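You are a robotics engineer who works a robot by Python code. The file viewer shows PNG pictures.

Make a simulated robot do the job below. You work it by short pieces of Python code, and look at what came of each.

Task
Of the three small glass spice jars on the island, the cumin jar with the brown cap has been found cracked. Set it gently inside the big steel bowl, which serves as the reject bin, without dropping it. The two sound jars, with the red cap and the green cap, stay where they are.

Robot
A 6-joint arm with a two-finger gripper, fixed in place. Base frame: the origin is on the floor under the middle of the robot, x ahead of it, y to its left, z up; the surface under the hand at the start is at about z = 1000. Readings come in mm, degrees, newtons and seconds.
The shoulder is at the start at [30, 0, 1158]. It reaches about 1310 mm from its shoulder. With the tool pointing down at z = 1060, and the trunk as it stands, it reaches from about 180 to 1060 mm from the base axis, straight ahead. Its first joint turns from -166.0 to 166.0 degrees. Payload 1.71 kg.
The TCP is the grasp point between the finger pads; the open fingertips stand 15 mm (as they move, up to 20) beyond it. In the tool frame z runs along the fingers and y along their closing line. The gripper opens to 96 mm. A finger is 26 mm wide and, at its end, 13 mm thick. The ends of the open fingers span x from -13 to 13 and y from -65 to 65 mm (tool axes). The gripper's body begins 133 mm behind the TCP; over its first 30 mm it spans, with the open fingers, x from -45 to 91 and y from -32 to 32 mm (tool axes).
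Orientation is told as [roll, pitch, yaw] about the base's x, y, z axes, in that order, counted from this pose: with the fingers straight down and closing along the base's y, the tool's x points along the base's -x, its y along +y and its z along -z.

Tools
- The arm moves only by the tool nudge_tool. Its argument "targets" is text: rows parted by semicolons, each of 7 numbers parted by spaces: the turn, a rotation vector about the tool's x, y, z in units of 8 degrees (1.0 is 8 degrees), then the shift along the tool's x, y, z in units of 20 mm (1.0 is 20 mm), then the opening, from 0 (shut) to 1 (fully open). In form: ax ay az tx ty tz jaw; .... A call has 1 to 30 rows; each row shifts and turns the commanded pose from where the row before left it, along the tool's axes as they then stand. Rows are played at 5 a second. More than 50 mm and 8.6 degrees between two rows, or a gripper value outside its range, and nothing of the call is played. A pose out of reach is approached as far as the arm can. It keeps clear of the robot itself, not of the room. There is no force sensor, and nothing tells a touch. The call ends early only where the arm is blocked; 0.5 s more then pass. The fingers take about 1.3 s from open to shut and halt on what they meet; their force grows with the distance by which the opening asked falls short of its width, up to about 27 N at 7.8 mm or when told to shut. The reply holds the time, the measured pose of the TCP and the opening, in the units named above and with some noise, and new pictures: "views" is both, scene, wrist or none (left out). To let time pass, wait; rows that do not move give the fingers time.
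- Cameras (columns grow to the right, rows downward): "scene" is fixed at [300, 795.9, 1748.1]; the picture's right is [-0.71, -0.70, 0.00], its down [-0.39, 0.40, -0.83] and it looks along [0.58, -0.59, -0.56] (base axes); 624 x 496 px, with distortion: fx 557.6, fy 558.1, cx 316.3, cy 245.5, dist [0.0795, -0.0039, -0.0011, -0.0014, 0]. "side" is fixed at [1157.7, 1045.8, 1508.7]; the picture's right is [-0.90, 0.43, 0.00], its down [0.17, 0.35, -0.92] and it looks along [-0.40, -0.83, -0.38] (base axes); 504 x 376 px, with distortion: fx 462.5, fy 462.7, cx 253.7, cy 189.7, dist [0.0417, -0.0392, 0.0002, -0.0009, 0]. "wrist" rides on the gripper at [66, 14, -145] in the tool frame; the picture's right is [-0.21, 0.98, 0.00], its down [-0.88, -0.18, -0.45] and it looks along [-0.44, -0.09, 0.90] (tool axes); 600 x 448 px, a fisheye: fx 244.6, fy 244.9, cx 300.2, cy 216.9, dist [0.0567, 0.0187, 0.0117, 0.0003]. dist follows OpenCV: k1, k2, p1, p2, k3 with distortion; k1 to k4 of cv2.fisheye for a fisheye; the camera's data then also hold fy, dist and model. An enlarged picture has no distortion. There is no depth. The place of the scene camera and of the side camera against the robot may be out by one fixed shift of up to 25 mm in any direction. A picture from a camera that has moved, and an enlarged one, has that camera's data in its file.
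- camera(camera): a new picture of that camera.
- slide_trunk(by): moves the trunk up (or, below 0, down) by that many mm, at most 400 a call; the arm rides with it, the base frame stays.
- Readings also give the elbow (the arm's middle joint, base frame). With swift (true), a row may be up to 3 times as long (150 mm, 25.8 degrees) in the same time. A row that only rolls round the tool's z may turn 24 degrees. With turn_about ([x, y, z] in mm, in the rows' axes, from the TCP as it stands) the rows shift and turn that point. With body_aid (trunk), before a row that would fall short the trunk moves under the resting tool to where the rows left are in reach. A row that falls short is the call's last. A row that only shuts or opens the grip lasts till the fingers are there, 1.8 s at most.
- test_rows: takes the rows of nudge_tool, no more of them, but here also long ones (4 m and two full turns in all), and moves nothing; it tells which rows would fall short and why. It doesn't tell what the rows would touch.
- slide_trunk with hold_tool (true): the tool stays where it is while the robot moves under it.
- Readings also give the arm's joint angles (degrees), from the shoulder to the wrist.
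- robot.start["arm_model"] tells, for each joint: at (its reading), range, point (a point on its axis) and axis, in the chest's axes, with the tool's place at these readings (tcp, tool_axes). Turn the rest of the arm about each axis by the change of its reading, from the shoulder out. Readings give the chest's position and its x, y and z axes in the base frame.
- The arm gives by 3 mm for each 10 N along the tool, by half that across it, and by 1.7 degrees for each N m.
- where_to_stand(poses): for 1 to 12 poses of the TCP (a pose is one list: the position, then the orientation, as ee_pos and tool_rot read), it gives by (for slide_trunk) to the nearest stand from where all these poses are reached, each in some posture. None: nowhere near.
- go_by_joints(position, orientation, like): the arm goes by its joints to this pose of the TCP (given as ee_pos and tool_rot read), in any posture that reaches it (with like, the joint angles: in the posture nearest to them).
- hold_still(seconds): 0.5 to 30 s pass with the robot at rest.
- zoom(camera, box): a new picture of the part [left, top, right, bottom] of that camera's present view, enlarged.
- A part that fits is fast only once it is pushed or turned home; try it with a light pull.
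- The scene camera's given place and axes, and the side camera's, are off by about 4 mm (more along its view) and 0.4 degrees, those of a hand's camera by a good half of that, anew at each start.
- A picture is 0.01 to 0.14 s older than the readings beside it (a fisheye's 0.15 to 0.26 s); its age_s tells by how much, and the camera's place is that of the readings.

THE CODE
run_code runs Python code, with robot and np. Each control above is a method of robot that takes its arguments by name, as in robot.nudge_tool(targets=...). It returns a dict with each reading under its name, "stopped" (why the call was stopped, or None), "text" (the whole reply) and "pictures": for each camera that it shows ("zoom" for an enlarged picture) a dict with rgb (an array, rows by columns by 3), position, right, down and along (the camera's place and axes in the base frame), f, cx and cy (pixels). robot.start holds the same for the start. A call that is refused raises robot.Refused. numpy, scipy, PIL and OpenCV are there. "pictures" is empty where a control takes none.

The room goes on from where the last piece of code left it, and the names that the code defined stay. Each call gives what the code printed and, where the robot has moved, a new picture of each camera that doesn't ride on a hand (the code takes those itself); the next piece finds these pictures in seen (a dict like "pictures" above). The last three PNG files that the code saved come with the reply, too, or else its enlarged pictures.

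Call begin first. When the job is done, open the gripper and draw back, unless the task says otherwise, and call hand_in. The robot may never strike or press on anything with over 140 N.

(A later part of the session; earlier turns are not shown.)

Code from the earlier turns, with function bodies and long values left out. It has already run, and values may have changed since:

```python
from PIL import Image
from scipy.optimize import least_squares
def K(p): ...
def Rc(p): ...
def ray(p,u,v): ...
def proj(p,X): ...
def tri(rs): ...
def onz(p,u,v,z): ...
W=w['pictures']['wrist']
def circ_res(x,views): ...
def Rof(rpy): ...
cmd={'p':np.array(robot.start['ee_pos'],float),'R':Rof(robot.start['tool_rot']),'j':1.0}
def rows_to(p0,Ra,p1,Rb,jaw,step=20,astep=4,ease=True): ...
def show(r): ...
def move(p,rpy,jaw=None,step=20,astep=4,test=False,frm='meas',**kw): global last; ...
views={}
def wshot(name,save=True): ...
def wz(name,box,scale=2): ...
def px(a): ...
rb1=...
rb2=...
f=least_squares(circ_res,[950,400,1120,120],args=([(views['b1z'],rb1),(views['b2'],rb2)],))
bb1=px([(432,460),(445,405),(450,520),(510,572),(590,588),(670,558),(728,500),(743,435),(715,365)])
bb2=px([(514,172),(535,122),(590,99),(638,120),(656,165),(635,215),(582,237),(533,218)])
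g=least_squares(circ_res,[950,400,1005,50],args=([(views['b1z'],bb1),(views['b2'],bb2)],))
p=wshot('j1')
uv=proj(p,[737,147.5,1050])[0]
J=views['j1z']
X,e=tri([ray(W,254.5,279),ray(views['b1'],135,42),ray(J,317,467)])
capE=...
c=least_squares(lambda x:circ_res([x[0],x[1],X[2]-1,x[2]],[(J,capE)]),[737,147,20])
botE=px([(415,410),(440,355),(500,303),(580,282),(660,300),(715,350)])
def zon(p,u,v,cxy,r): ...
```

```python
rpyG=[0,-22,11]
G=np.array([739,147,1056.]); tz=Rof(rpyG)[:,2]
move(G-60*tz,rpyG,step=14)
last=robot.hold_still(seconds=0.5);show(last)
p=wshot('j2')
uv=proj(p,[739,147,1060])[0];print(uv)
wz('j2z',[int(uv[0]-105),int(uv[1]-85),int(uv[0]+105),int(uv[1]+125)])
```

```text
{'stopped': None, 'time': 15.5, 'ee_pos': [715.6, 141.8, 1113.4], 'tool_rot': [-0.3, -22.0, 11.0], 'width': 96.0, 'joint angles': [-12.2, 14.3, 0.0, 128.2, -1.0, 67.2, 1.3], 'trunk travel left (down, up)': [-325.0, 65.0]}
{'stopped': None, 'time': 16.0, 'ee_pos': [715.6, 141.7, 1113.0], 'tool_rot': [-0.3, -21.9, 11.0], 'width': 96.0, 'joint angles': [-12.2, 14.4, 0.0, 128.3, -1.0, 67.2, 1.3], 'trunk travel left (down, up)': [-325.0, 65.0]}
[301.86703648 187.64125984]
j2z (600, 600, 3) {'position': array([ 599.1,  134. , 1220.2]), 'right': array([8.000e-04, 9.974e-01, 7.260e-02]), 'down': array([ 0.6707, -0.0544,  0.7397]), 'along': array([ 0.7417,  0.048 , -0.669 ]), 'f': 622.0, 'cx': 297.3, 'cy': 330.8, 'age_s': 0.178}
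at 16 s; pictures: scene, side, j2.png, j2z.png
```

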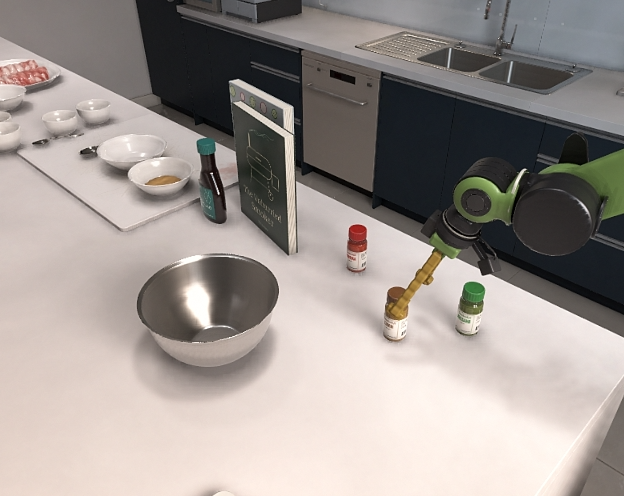

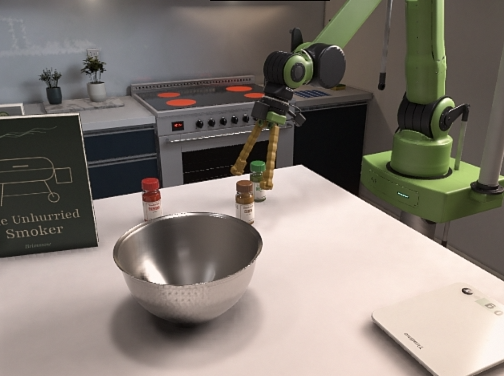

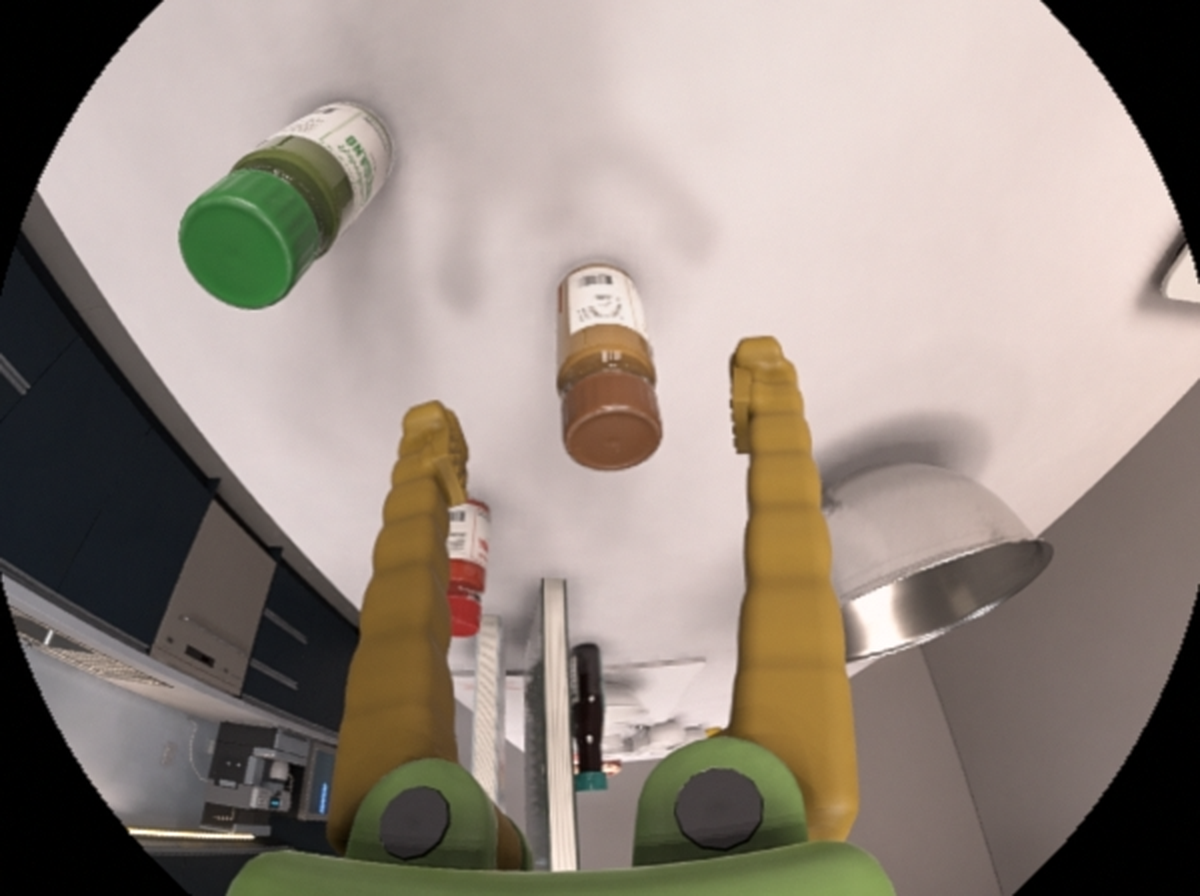

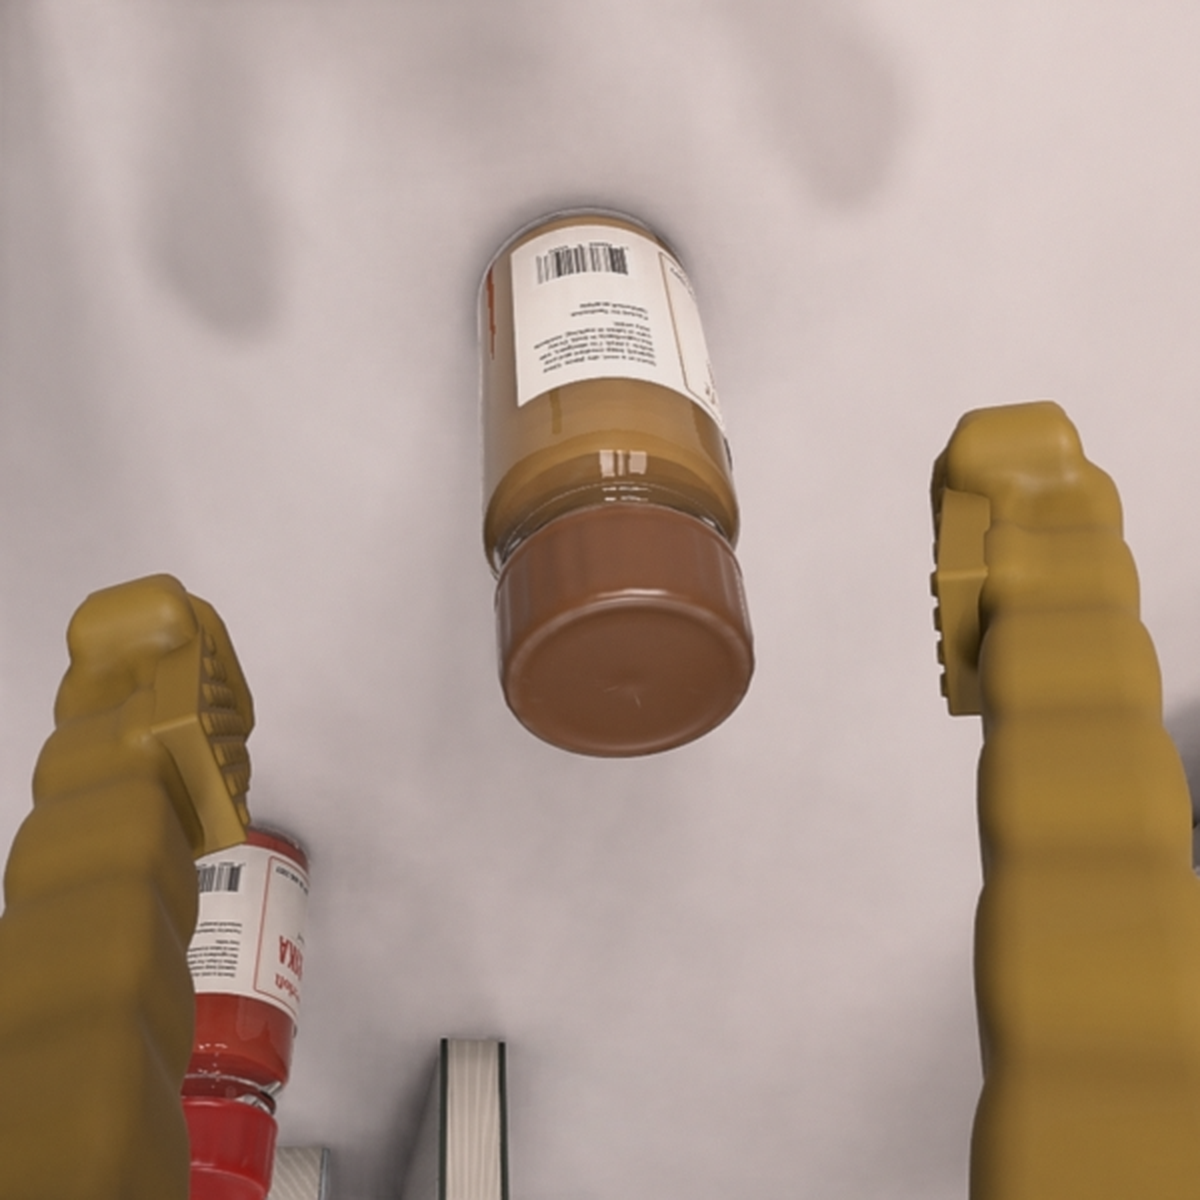

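```python
J2=views['j2z']
X,e=tri([ray(views['b1'],135,42),ray(J,317,467),ray(J2,314.5,342)]);print(X,e)
print(tri([ray(J,317,467),ray(J2,314.5,342)]))
G=np.array([739,146.7,1055.])
move(G,rpyG,step=9)
last=robot.hold_still(seconds=0.5);show(last)
p=wshot('j3',save=False)
wz('j3z',[190,110,420,340])
q=robot.zoom(camera='scene',box=[350,250,470,360])['pictures']['zoom'];Image.fromarray(q['rgb']).save('s3.png')
q=robot.zoom(camera='side',box=[200,150,300,240])['pictures']['zoom'];Image.fromarray(q['rgb']).save('d3.png')
```

```text
[ 737.71113113  147.33985807 1100.45218914] [0.9, 1.4, 0.5]
(array([ 743.45688833,  147.5701953 , 1095.11493251]), [0.7, 0.7])
{'stopped': None, 'time': 18.3, 'ee_pos': [738.8, 145.4, 1054.6], 'tool_rot': [-0.3, -21.9, 11.0], 'width': 96.0, 'joint angles': [-12.2, 21.4, 0.0, 134.6, -0.9, 67.2, 1.3], 'trunk travel left (down, up)': [-325.0, 65.0]}
{'stopped': None, 'time': 18.8, 'ee_pos': [738.5, 145.3, 1054.9], 'tool_rot': [-0.3, -21.9, 11.0], 'width': 96.0, 'joint angles': [-12.2, 21.3, 0.0, 134.6, -0.9, 67.2, 1.3], 'trunk travel left (down, up)': [-325.0, 65.0]}
j3z (600, 600, 3) {'position': array([ 622.3,  136.4, 1165.1]), 'right': array([6.000e-04, 9.973e-01, 7.400e-02]), 'down': array([ 0.6687, -0.0554,  0.7414]), 'along': array([ 0.7435,  0.049 , -0.6669]), 'f': 556.1, 'cx': 285.6, 'cy': 276.1, 'age_s': 0.178}
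at 19 s; pictures: scene, side, j3z.png, s3.png, d3.png
```

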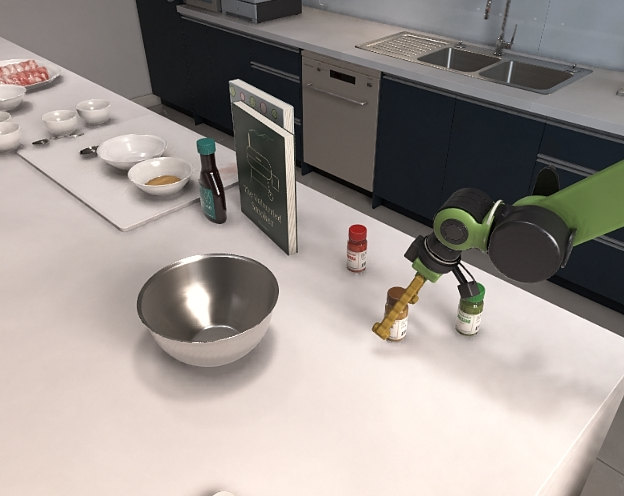

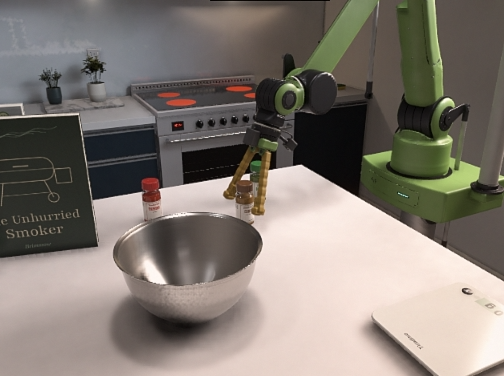

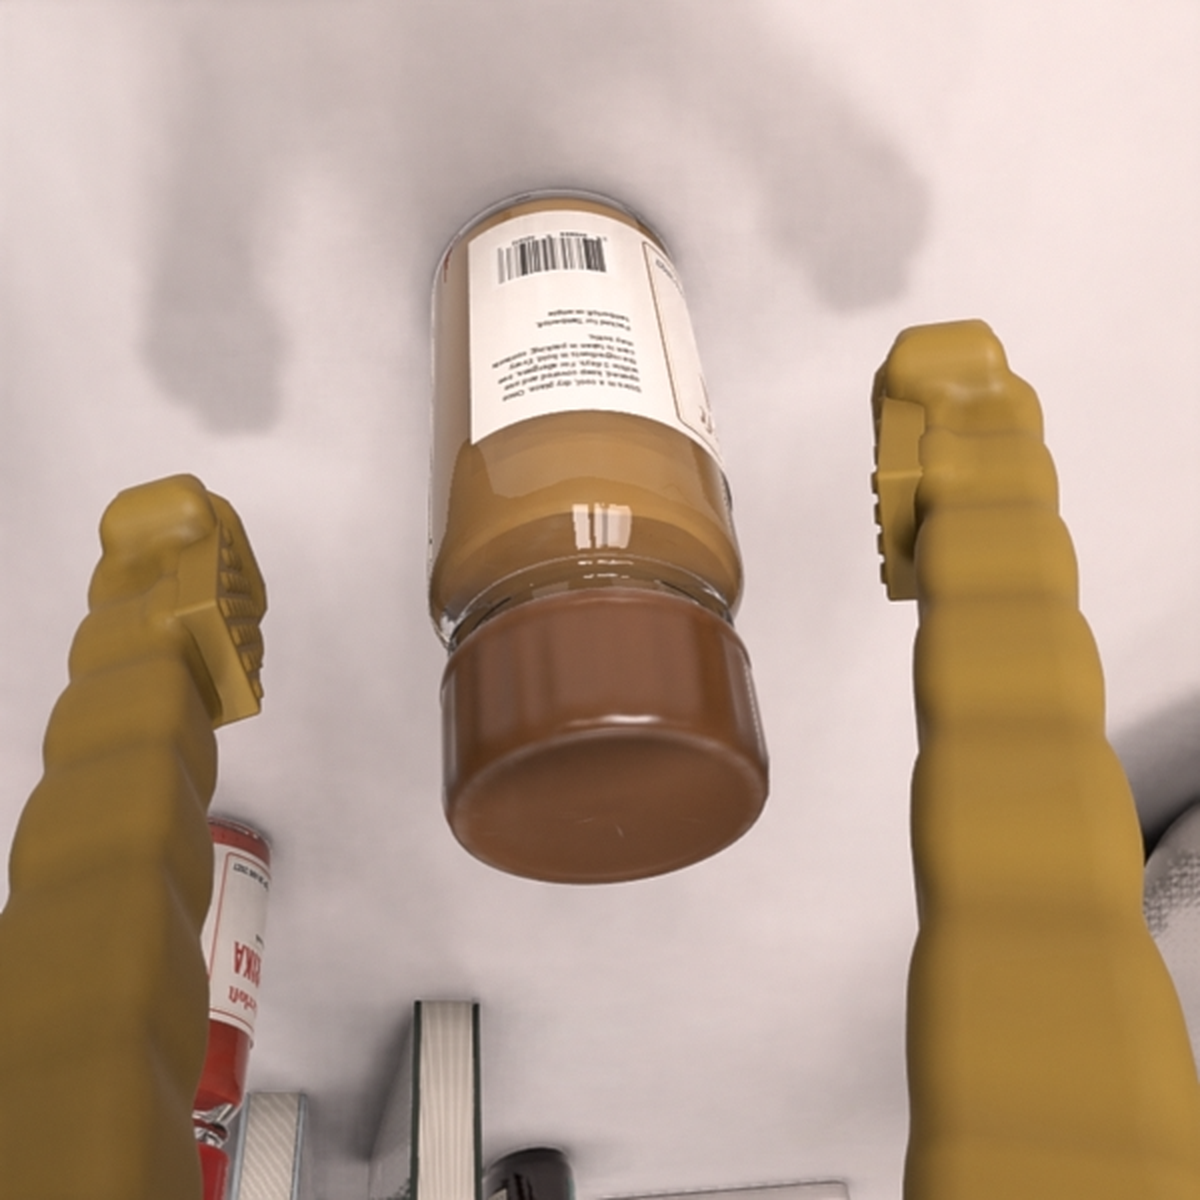

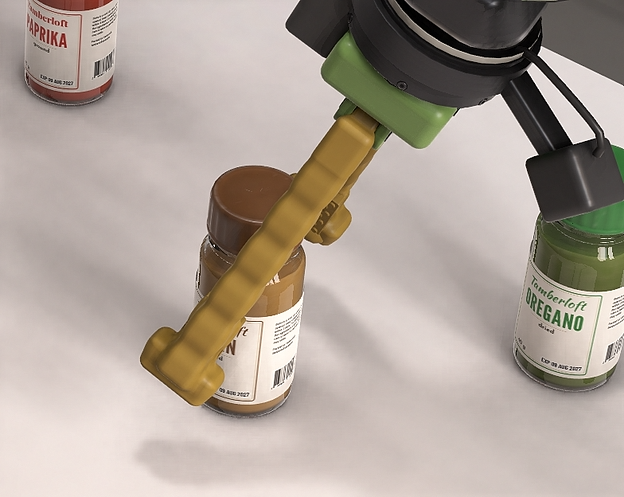

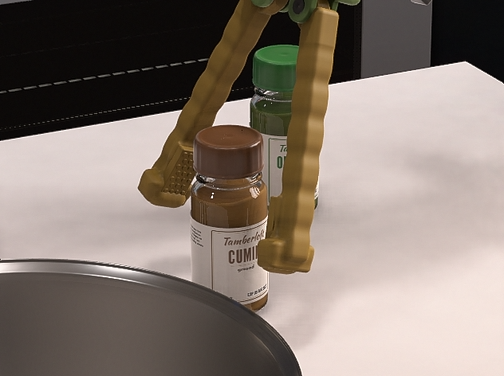

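```python
J3=views['j3z']
print(tri([ray(views['b1'],135,42),ray(J,317,467),ray(J2,314.5,342),ray(J3,303,405)]))
move([739,147,1055],rpyG)
def grip(mm,n=1):
    global last
    cmd['j']=mm/96.
    last=robot.nudge_tool(targets='; '.join(['0 0 0 0 0 0 %.4f'%cmd['j']]*n));show(last)
grip(56,2)
wz('j4z',[190,110,420,340])
q=robot.zoom(camera='scene',box=[350,260,450,350])['pictures']['zoom'];Image.fromarray(q['rgb']).save('s3.png');S4=q
q=robot.zoom(camera='side',box=[205,160,290,235])['pictures']['zoom'];Image.fromarray(q['rgb']).save('d3.png');D4=q
```

```text
(array([ 737.73606673,  146.77724941, 1100.84326212]), [1.5, 0.9, 1.1, 1.9])
{'stopped': None, 'time': 19.3, 'ee_pos': [739.7, 147.9, 1055.0], 'tool_rot': [0.4, -22.0, 11.0], 'width': 96.0, 'joint angles': [-12.1, 21.4, 0.0, 134.6, -0.2, 67.1, 1.1], 'trunk travel left (down, up)': [-325.0, 65.0]}
{'stopped': None, 'time': 20.4, 'ee_pos': [739.5, 147.4, 1055.1], 'tool_rot': [0.4, -22.0, 11.0], 'width': 56.2, 'joint angles': [-12.1, 21.3, 0.0, 134.6, -0.2, 67.1, 1.1], 'trunk travel left (down, up)': [-325.0, 65.0]}
j4z (600, 600, 3) {'position': array([ 623.8,  137.4, 1166.2]), 'right': array([6.000e-04, 9.966e-01, 8.280e-02]), 'down': array([ 0.6702, -0.0619,  0.7397]), 'along': array([ 0.7422,  0.0551, -0.6679]), 'f': 556.1, 'cx': 285.6, 'cy': 276.1, 'age_s': 0.184}
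at 20 s; pictures: scene, side, j4z.png, s3.png, d3.png
```

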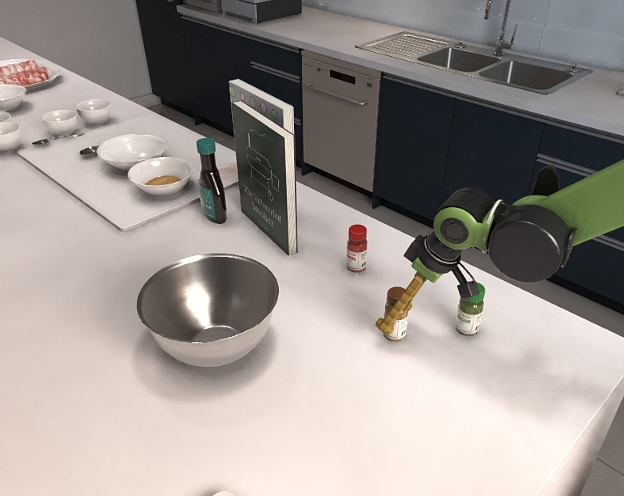

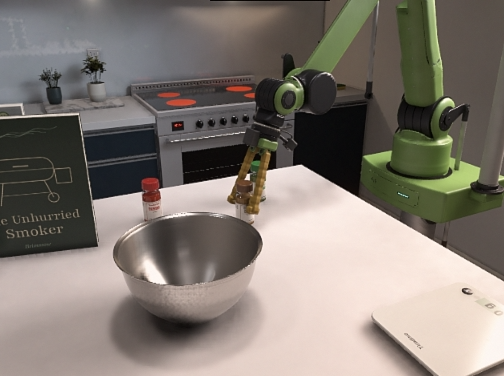

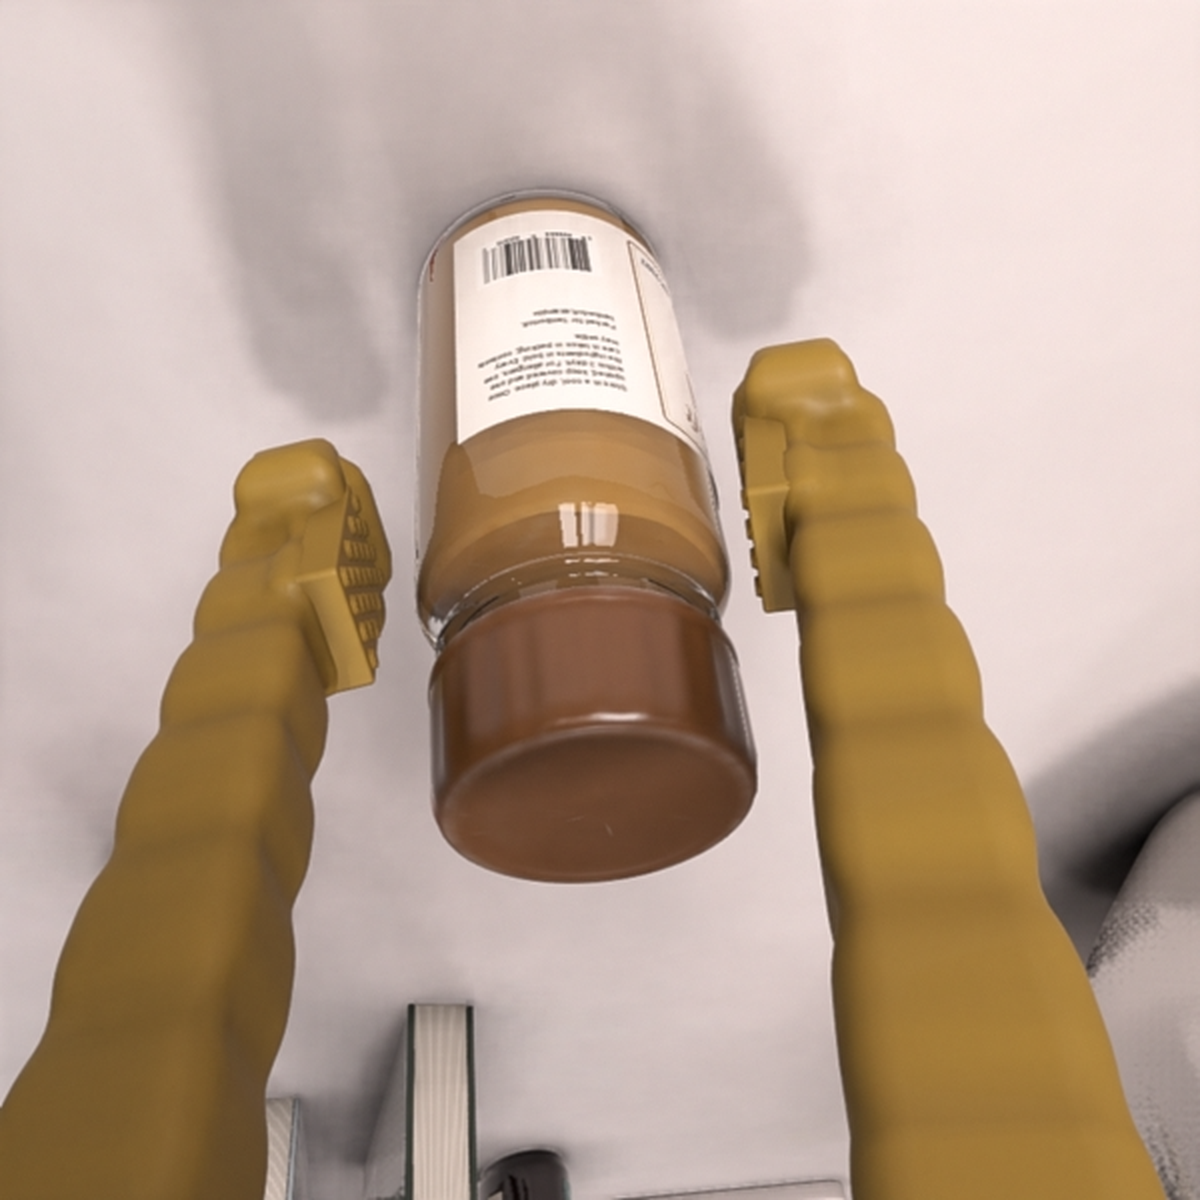

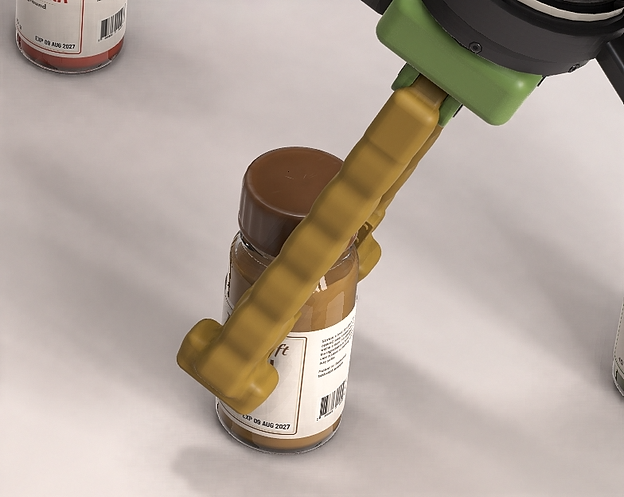

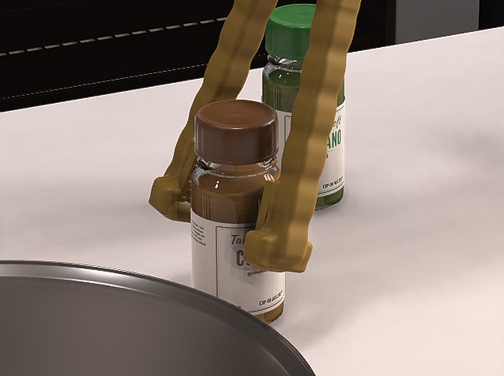

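```python
grip(47);grip(42,2);grip(36.5,3)
last=robot.hold_still(seconds=0.5);show(last)
graspPose=(np.array(last['ee_pos']),list(last['tool_rot']))
wz('j5z',[190,110,420,340],scale=1)
move(graspPose[0]+[0,0,15],graspPose[1],step=4)
last=robot.hold_still(seconds=1);show(last)
wz('j6z',[190,110,420,340],scale=1)
Image.fromarray(np.hstack([views['j5z']['rgb'],views['j6z']['rgb']])).save('cmp.png')
q=robot.zoom(camera='scene',box=[350,260,450,350])['pictures']['zoom'];Image.fromarray(q['rgb']).save('s3.png');S5=q
q=robot.zoom(camera='side',box=[205,160,290,235])['pictures']['zoom'];Image.fromarray(q['rgb']).save('d3.png');D5=q
```

```text
{'stopped': None, 'time': 21.2, 'ee_pos': [739.7, 147.5, 1055.3], 'tool_rot': [0.5, -21.8, 11.0], 'width': 46.8, 'joint angles': [-12.1, 21.4, 0.0, 134.5, -0.2, 67.2, 1.1], 'trunk travel left (down, up)': [-325.0, 65.0]}
{'stopped': None, 'time': 22.2, 'ee_pos': [740.7, 147.8, 1055.7], 'tool_rot': [0.5, -21.7, 11.0], 'width': 43.6, 'joint angles': [-12.1, 21.5, 0.0, 134.4, -0.2, 67.3, 1.1], 'trunk travel left (down, up)': [-325.0, 65.0]}
{'stopped': None, 'time': 23.4, 'ee_pos': [740.3, 147.8, 1055.6], 'tool_rot': [0.5, -21.7, 11.0], 'width': 43.6, 'joint angles': [-12.1, 21.5, 0.0, 134.5, -0.1, 67.3, 1.1], 'trunk travel left (down, up)': [-325.0, 65.0]}
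{'stopped': None, 'time': 23.9, 'ee_pos': [740.3, 147.8, 1055.6], 'tool_rot': [0.5, -21.7, 11.0], 'width': 43.6, 'joint angles': [-12.1, 21.5, 0.0, 134.5, -0.1, 67.3, 1.1], 'trunk travel left (down, up)': [-325.0, 65.0]}
j5z (600, 600, 3) {'position': array([ 624.1,  137.9, 1164.9]), 'right': array([9.000e-04, 9.965e-01, 8.470e-02]), 'down': array([ 0.6738, -0.0632,  0.7362]), 'along': array([ 0.7389,  0.0564, -0.6714]), 'f': 556.1, 'cx': 285.6, 'cy': 276.1, 'age_s': 0.16}
{'stopped': None, 'time': 25.7, 'ee_pos': [738.7, 148.7, 1070.4], 'tool_rot': [0.5, -21.7, 10.8], 'width': 43.6, 'joint angles': [-12.1, 20.2, 0.0, 132.6, -0.1, 67.4, 1.1], 'trunk travel left (down, up)': [-325.0, 65.0]}
{'stopped': None, 'time': 26.7, 'ee_pos': [738.8, 148.7, 1070.3], 'tool_rot': [0.5, -21.7, 10.8], 'width': 43.6, 'joint angles': [-12.1, 20.2, 0.0, 132.6, -0.1, 67.4, 1.1], 'trunk travel left (down, up)': [-325.0, 65.0]}
j6z (600, 600, 3) {'position': array([ 623.9,  138.8, 1179.6]), 'right': array([6.000e-04, 9.965e-01, 8.360e-02]), 'down': array([ 0.6745, -0.0621,  0.7356]), 'along': array([ 0.7383,  0.0559, -0.6722]), 'f': 556.1, 'cx': 285.6, 'cy': 276.1, 'age_s': 0.183}
at 27 s; pictures: scene, side, cmp.png, s3.png, d3.png
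```

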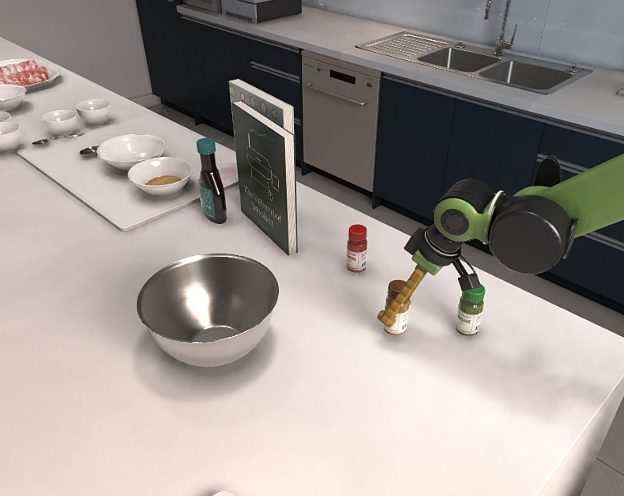

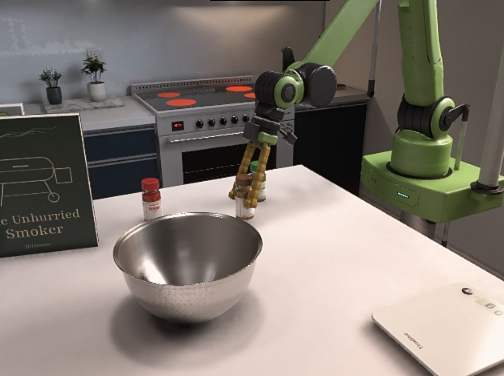

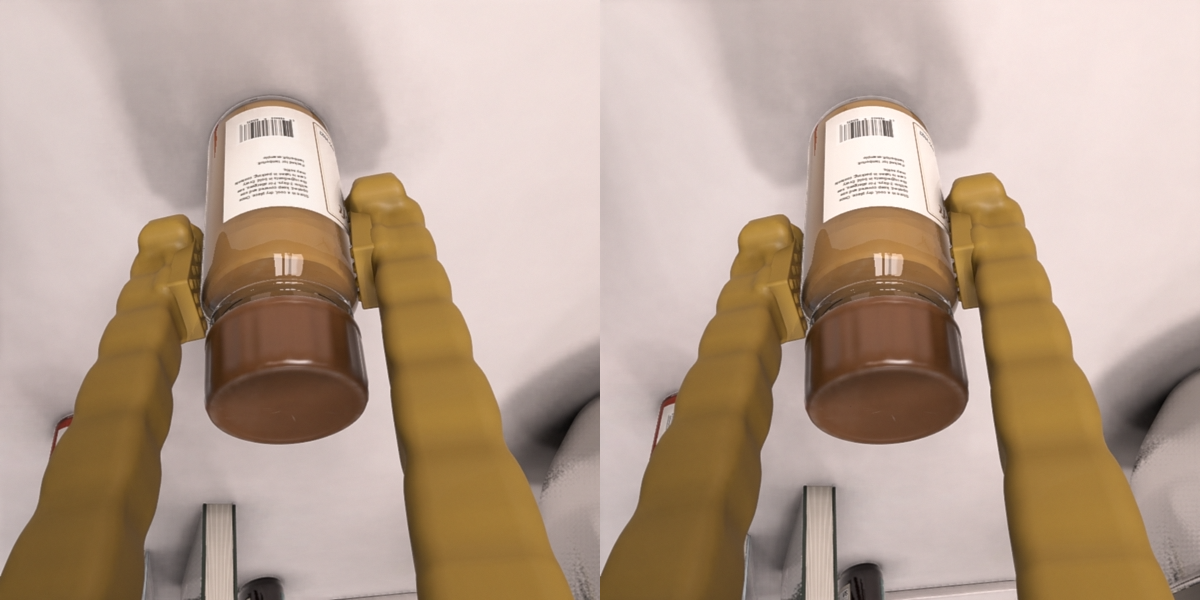

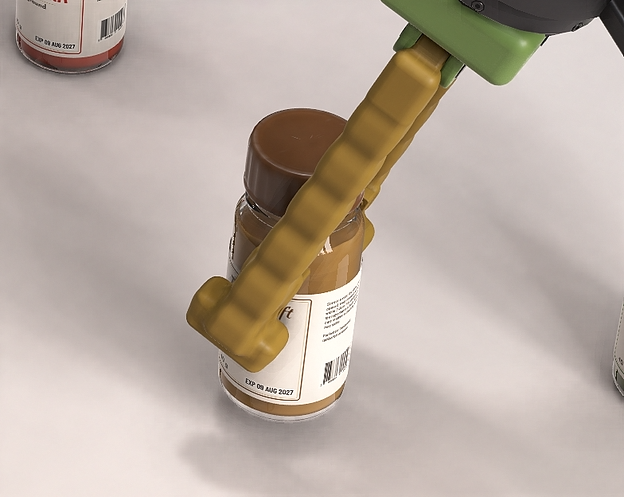

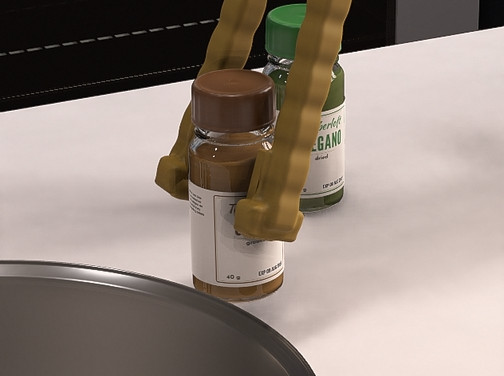

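```python
rp=[0.4,-21.7]
move([739,148,1230],rp+[11],step=14)
move([951,399,1230],rp+[22.5],test=True)
move([951,399,1230],rp+[22.5],step=15)
last=robot.hold_still(seconds=0.7);show(last)
wshot('k1')
q=robot.zoom(camera='scene',box=[120,140,330,380])['pictures']['zoom'];Image.fromarray(q['rgb']).resize((1248,994),Image.LANCZOS).save('s3.png');S6=q
q=robot.zoom(camera='side',box=[100,50,290,290])['pictures']['zoom'];Image.fromarray(q['rgb']).resize((1008,752),Image.LANCZOS).save('d3.png');D6=q
print(S6['rgb'].shape,D6['rgb'].shape)
```

```text
{'stopped': None, 'time': 30.1, 'ee_pos': [738.6, 146.6, 1229.1], 'tool_rot': [0.5, -22.1, 11.5], 'width': 43.6, 'joint angles': [-12.0, 9.3, 0.0, 112.6, 0.0, 67.0, 0.5], 'trunk travel left (down, up)': [-325.0, 65.0]}
every row is in reach
{'stopped': None, 'time': 35.6, 'ee_pos': [952.1, 398.1, 1230.5], 'tool_rot': [0.3, -21.8, 22.1], 'width': 43.6, 'joint angles': [-24.0, 41.6, 0.0, 96.6, -0.7, 67.3, 1.9], 'trunk travel left (down, up)': [-325.0, 65.0]}
{'stopped': None, 'time': 36.3, 'ee_pos': [952.2, 398.0, 1230.5], 'tool_rot': [0.3, -21.9, 22.1], 'width': 43.6, 'joint angles': [-24.0, 41.5, 0.0, 96.6, -0.7, 67.3, 1.9], 'trunk travel left (down, up)': [-325.0, 65.0]}
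(497, 624, 3) (376, 504, 3)
at 36 s; pictures: scene, side, k1.png, s3.png, d3.png
```

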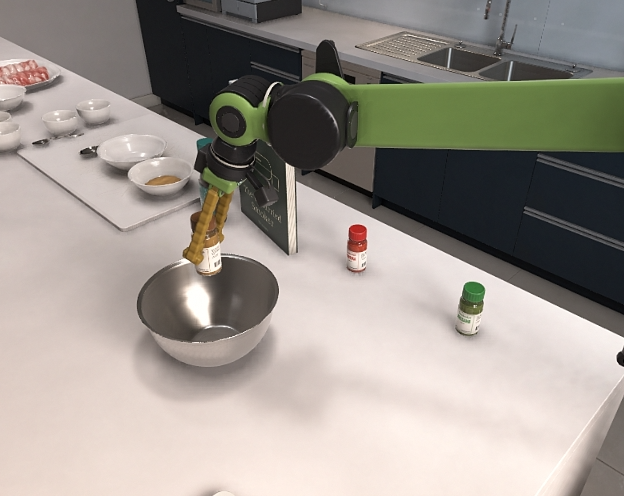

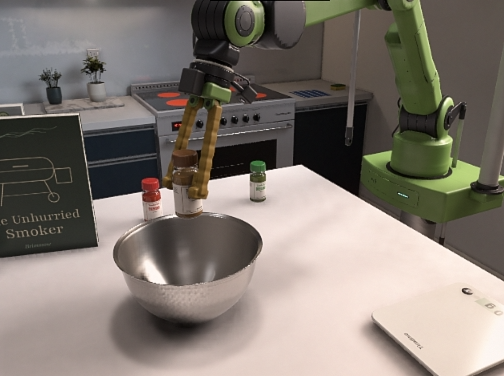

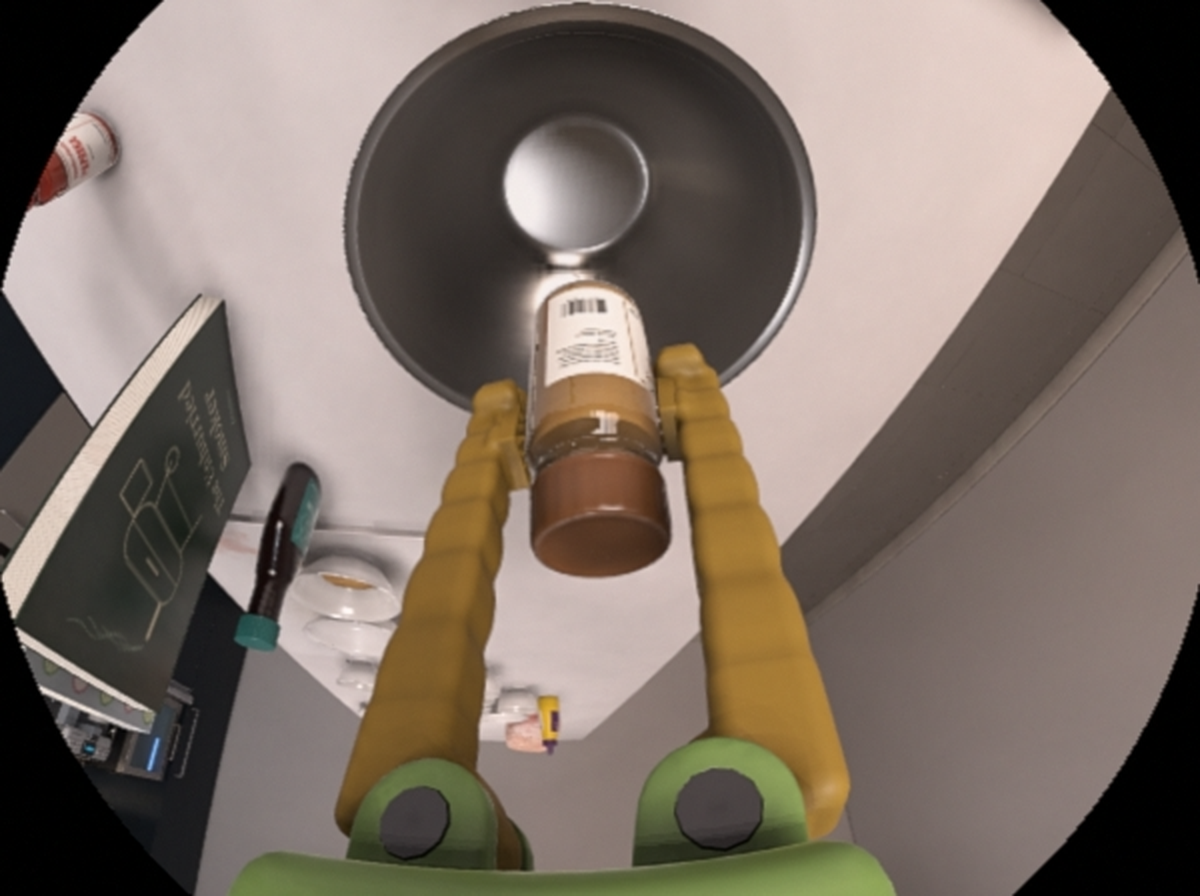

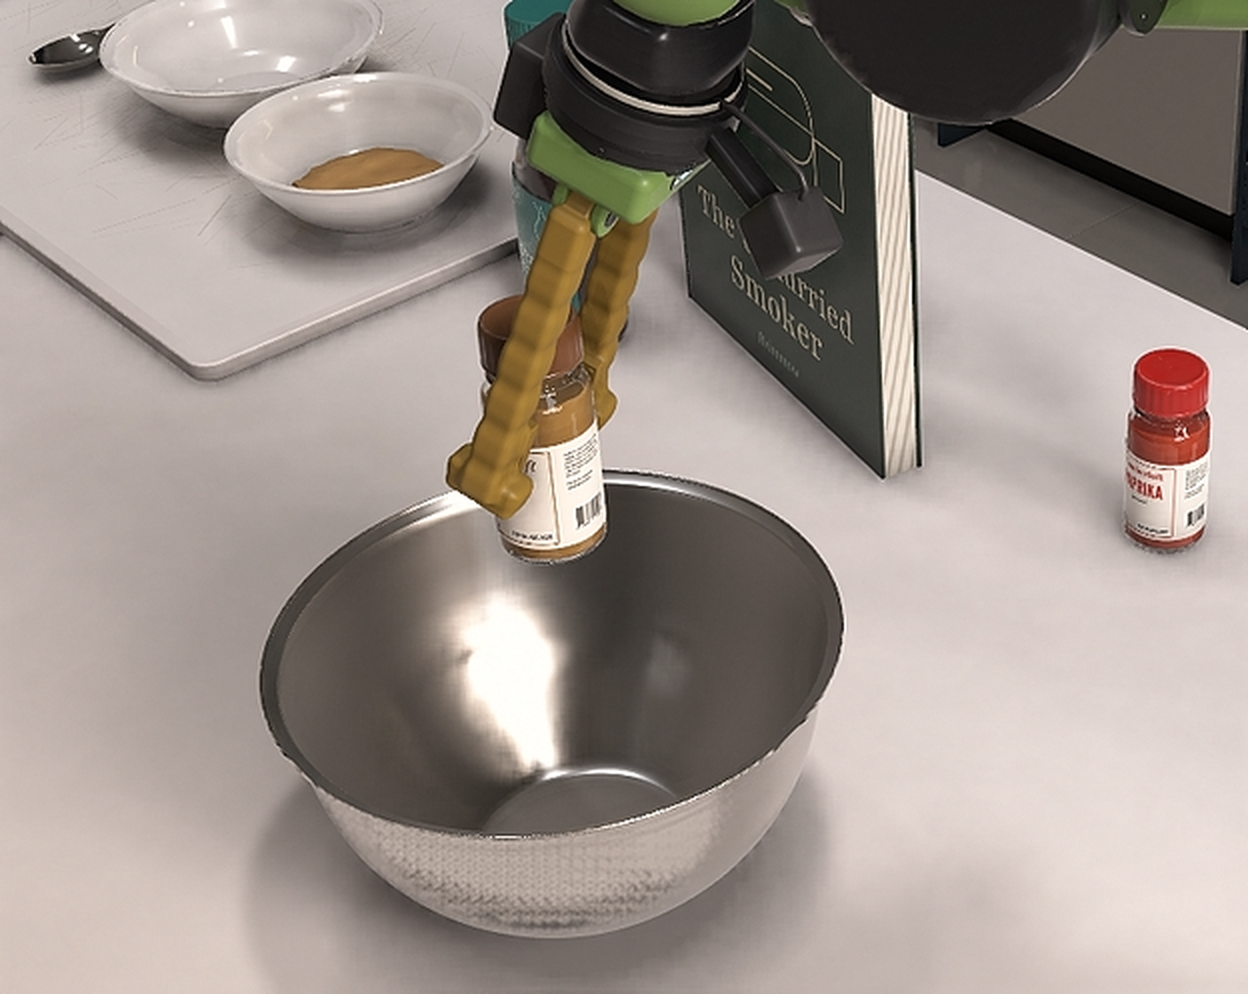

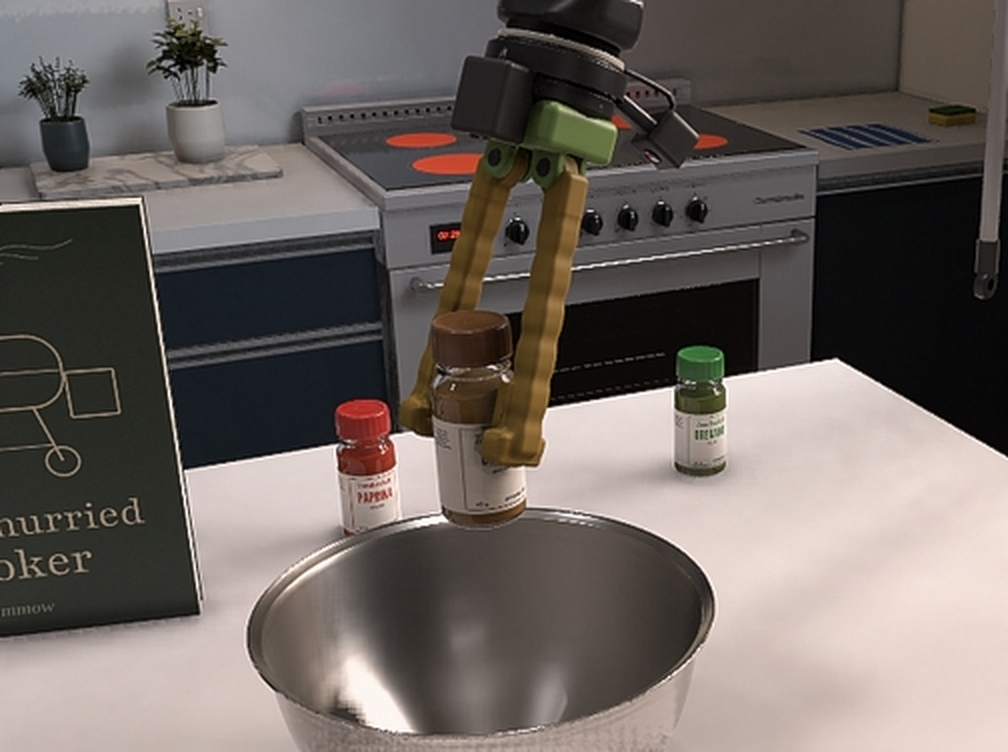

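```python
wz('k1z',[235,45,345,155],scale=1)
move([952,399,1150],rp+[22.2],step=10)
last=robot.hold_still(seconds=0.5);show(last)
wshot('k2',save=False)
move([952,399,1085],rp+[22.2],step=7)
last=robot.hold_still(seconds=0.7);show(last)
wshot('k3',save=False)
wz('k3z',[200,70,390,260])
q=robot.zoom(camera='scene',box=[125,215,305,375])['pictures']['zoom'];Image.fromarray(q['rgb']).resize((1248,994),Image.LANCZOS).save('s3.png');S7=q
q=robot.zoom(camera='side',box=[100,130,290,300])['pictures']['zoom'];Image.fromarray(q['rgb']).resize((1008,752),Image.LANCZOS).save('d3.png');D7=q
```

```text
k1z (600, 600, 3) {'position': array([ 839.2,  365.3, 1340.7]), 'right': array([-0.1934,  0.9777,  0.0828]), 'down': array([0.6713, 0.0703, 0.7379]), 'along': array([ 0.7155,  0.1983, -0.6699]), 'f': 1053.0, 'cx': 352.8, 'cy': 871.1, 'age_s': 0.164}
{'stopped': None, 'time': 39.1, 'ee_pos': [951.9, 398.9, 1150.0], 'tool_rot': [0.3, -21.4, 22.1], 'width': 43.6, 'joint angles': [-24.0, 43.9, 0.0, 105.0, -0.9, 67.8, 2.0], 'trunk travel left (down, up)': [-325.0, 65.0]}
{'stopped': None, 'time': 39.6, 'ee_pos': [952.0, 398.9, 1149.6], 'tool_rot': [0.3, -21.4, 22.1], 'width': 43.6, 'joint angles': [-24.0, 43.9, 0.0, 105.1, -0.9, 67.8, 2.0], 'trunk travel left (down, up)': [-325.0, 65.0]}
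{'stopped': None, 'time': 42.4, 'ee_pos': [950.8, 399.0, 1085.1], 'tool_rot': [0.3, -21.7, 22.5], 'width': 43.6, 'joint angles': [-23.9, 46.6, 0.0, 111.4, -0.6, 67.5, 1.4], 'trunk travel left (down, up)': [-325.0, 65.0]}
{'stopped': None, 'time': 43.1, 'ee_pos': [950.8, 399.3, 1085.0], 'tool_rot': [0.3, -21.7, 22.5], 'width': 43.6, 'joint angles': [-23.9, 46.6, 0.0, 111.4, -0.6, 67.5, 1.4], 'trunk travel left (down, up)': [-325.0, 65.0]}
k3z (600, 600, 3) {'position': array([ 840.9,  366.7, 1194.1]), 'right': array([-0.1998,  0.9765,  0.0806]), 'down': array([0.6734, 0.0771, 0.7353]), 'along': array([ 0.7118,  0.2011, -0.6731]), 'f': 666.0, 'cx': 317.7, 'cy': 470.7, 'age_s': 0.18}
at 43 s; pictures: scene, side, k3z.png, s3.png, d3.png
```

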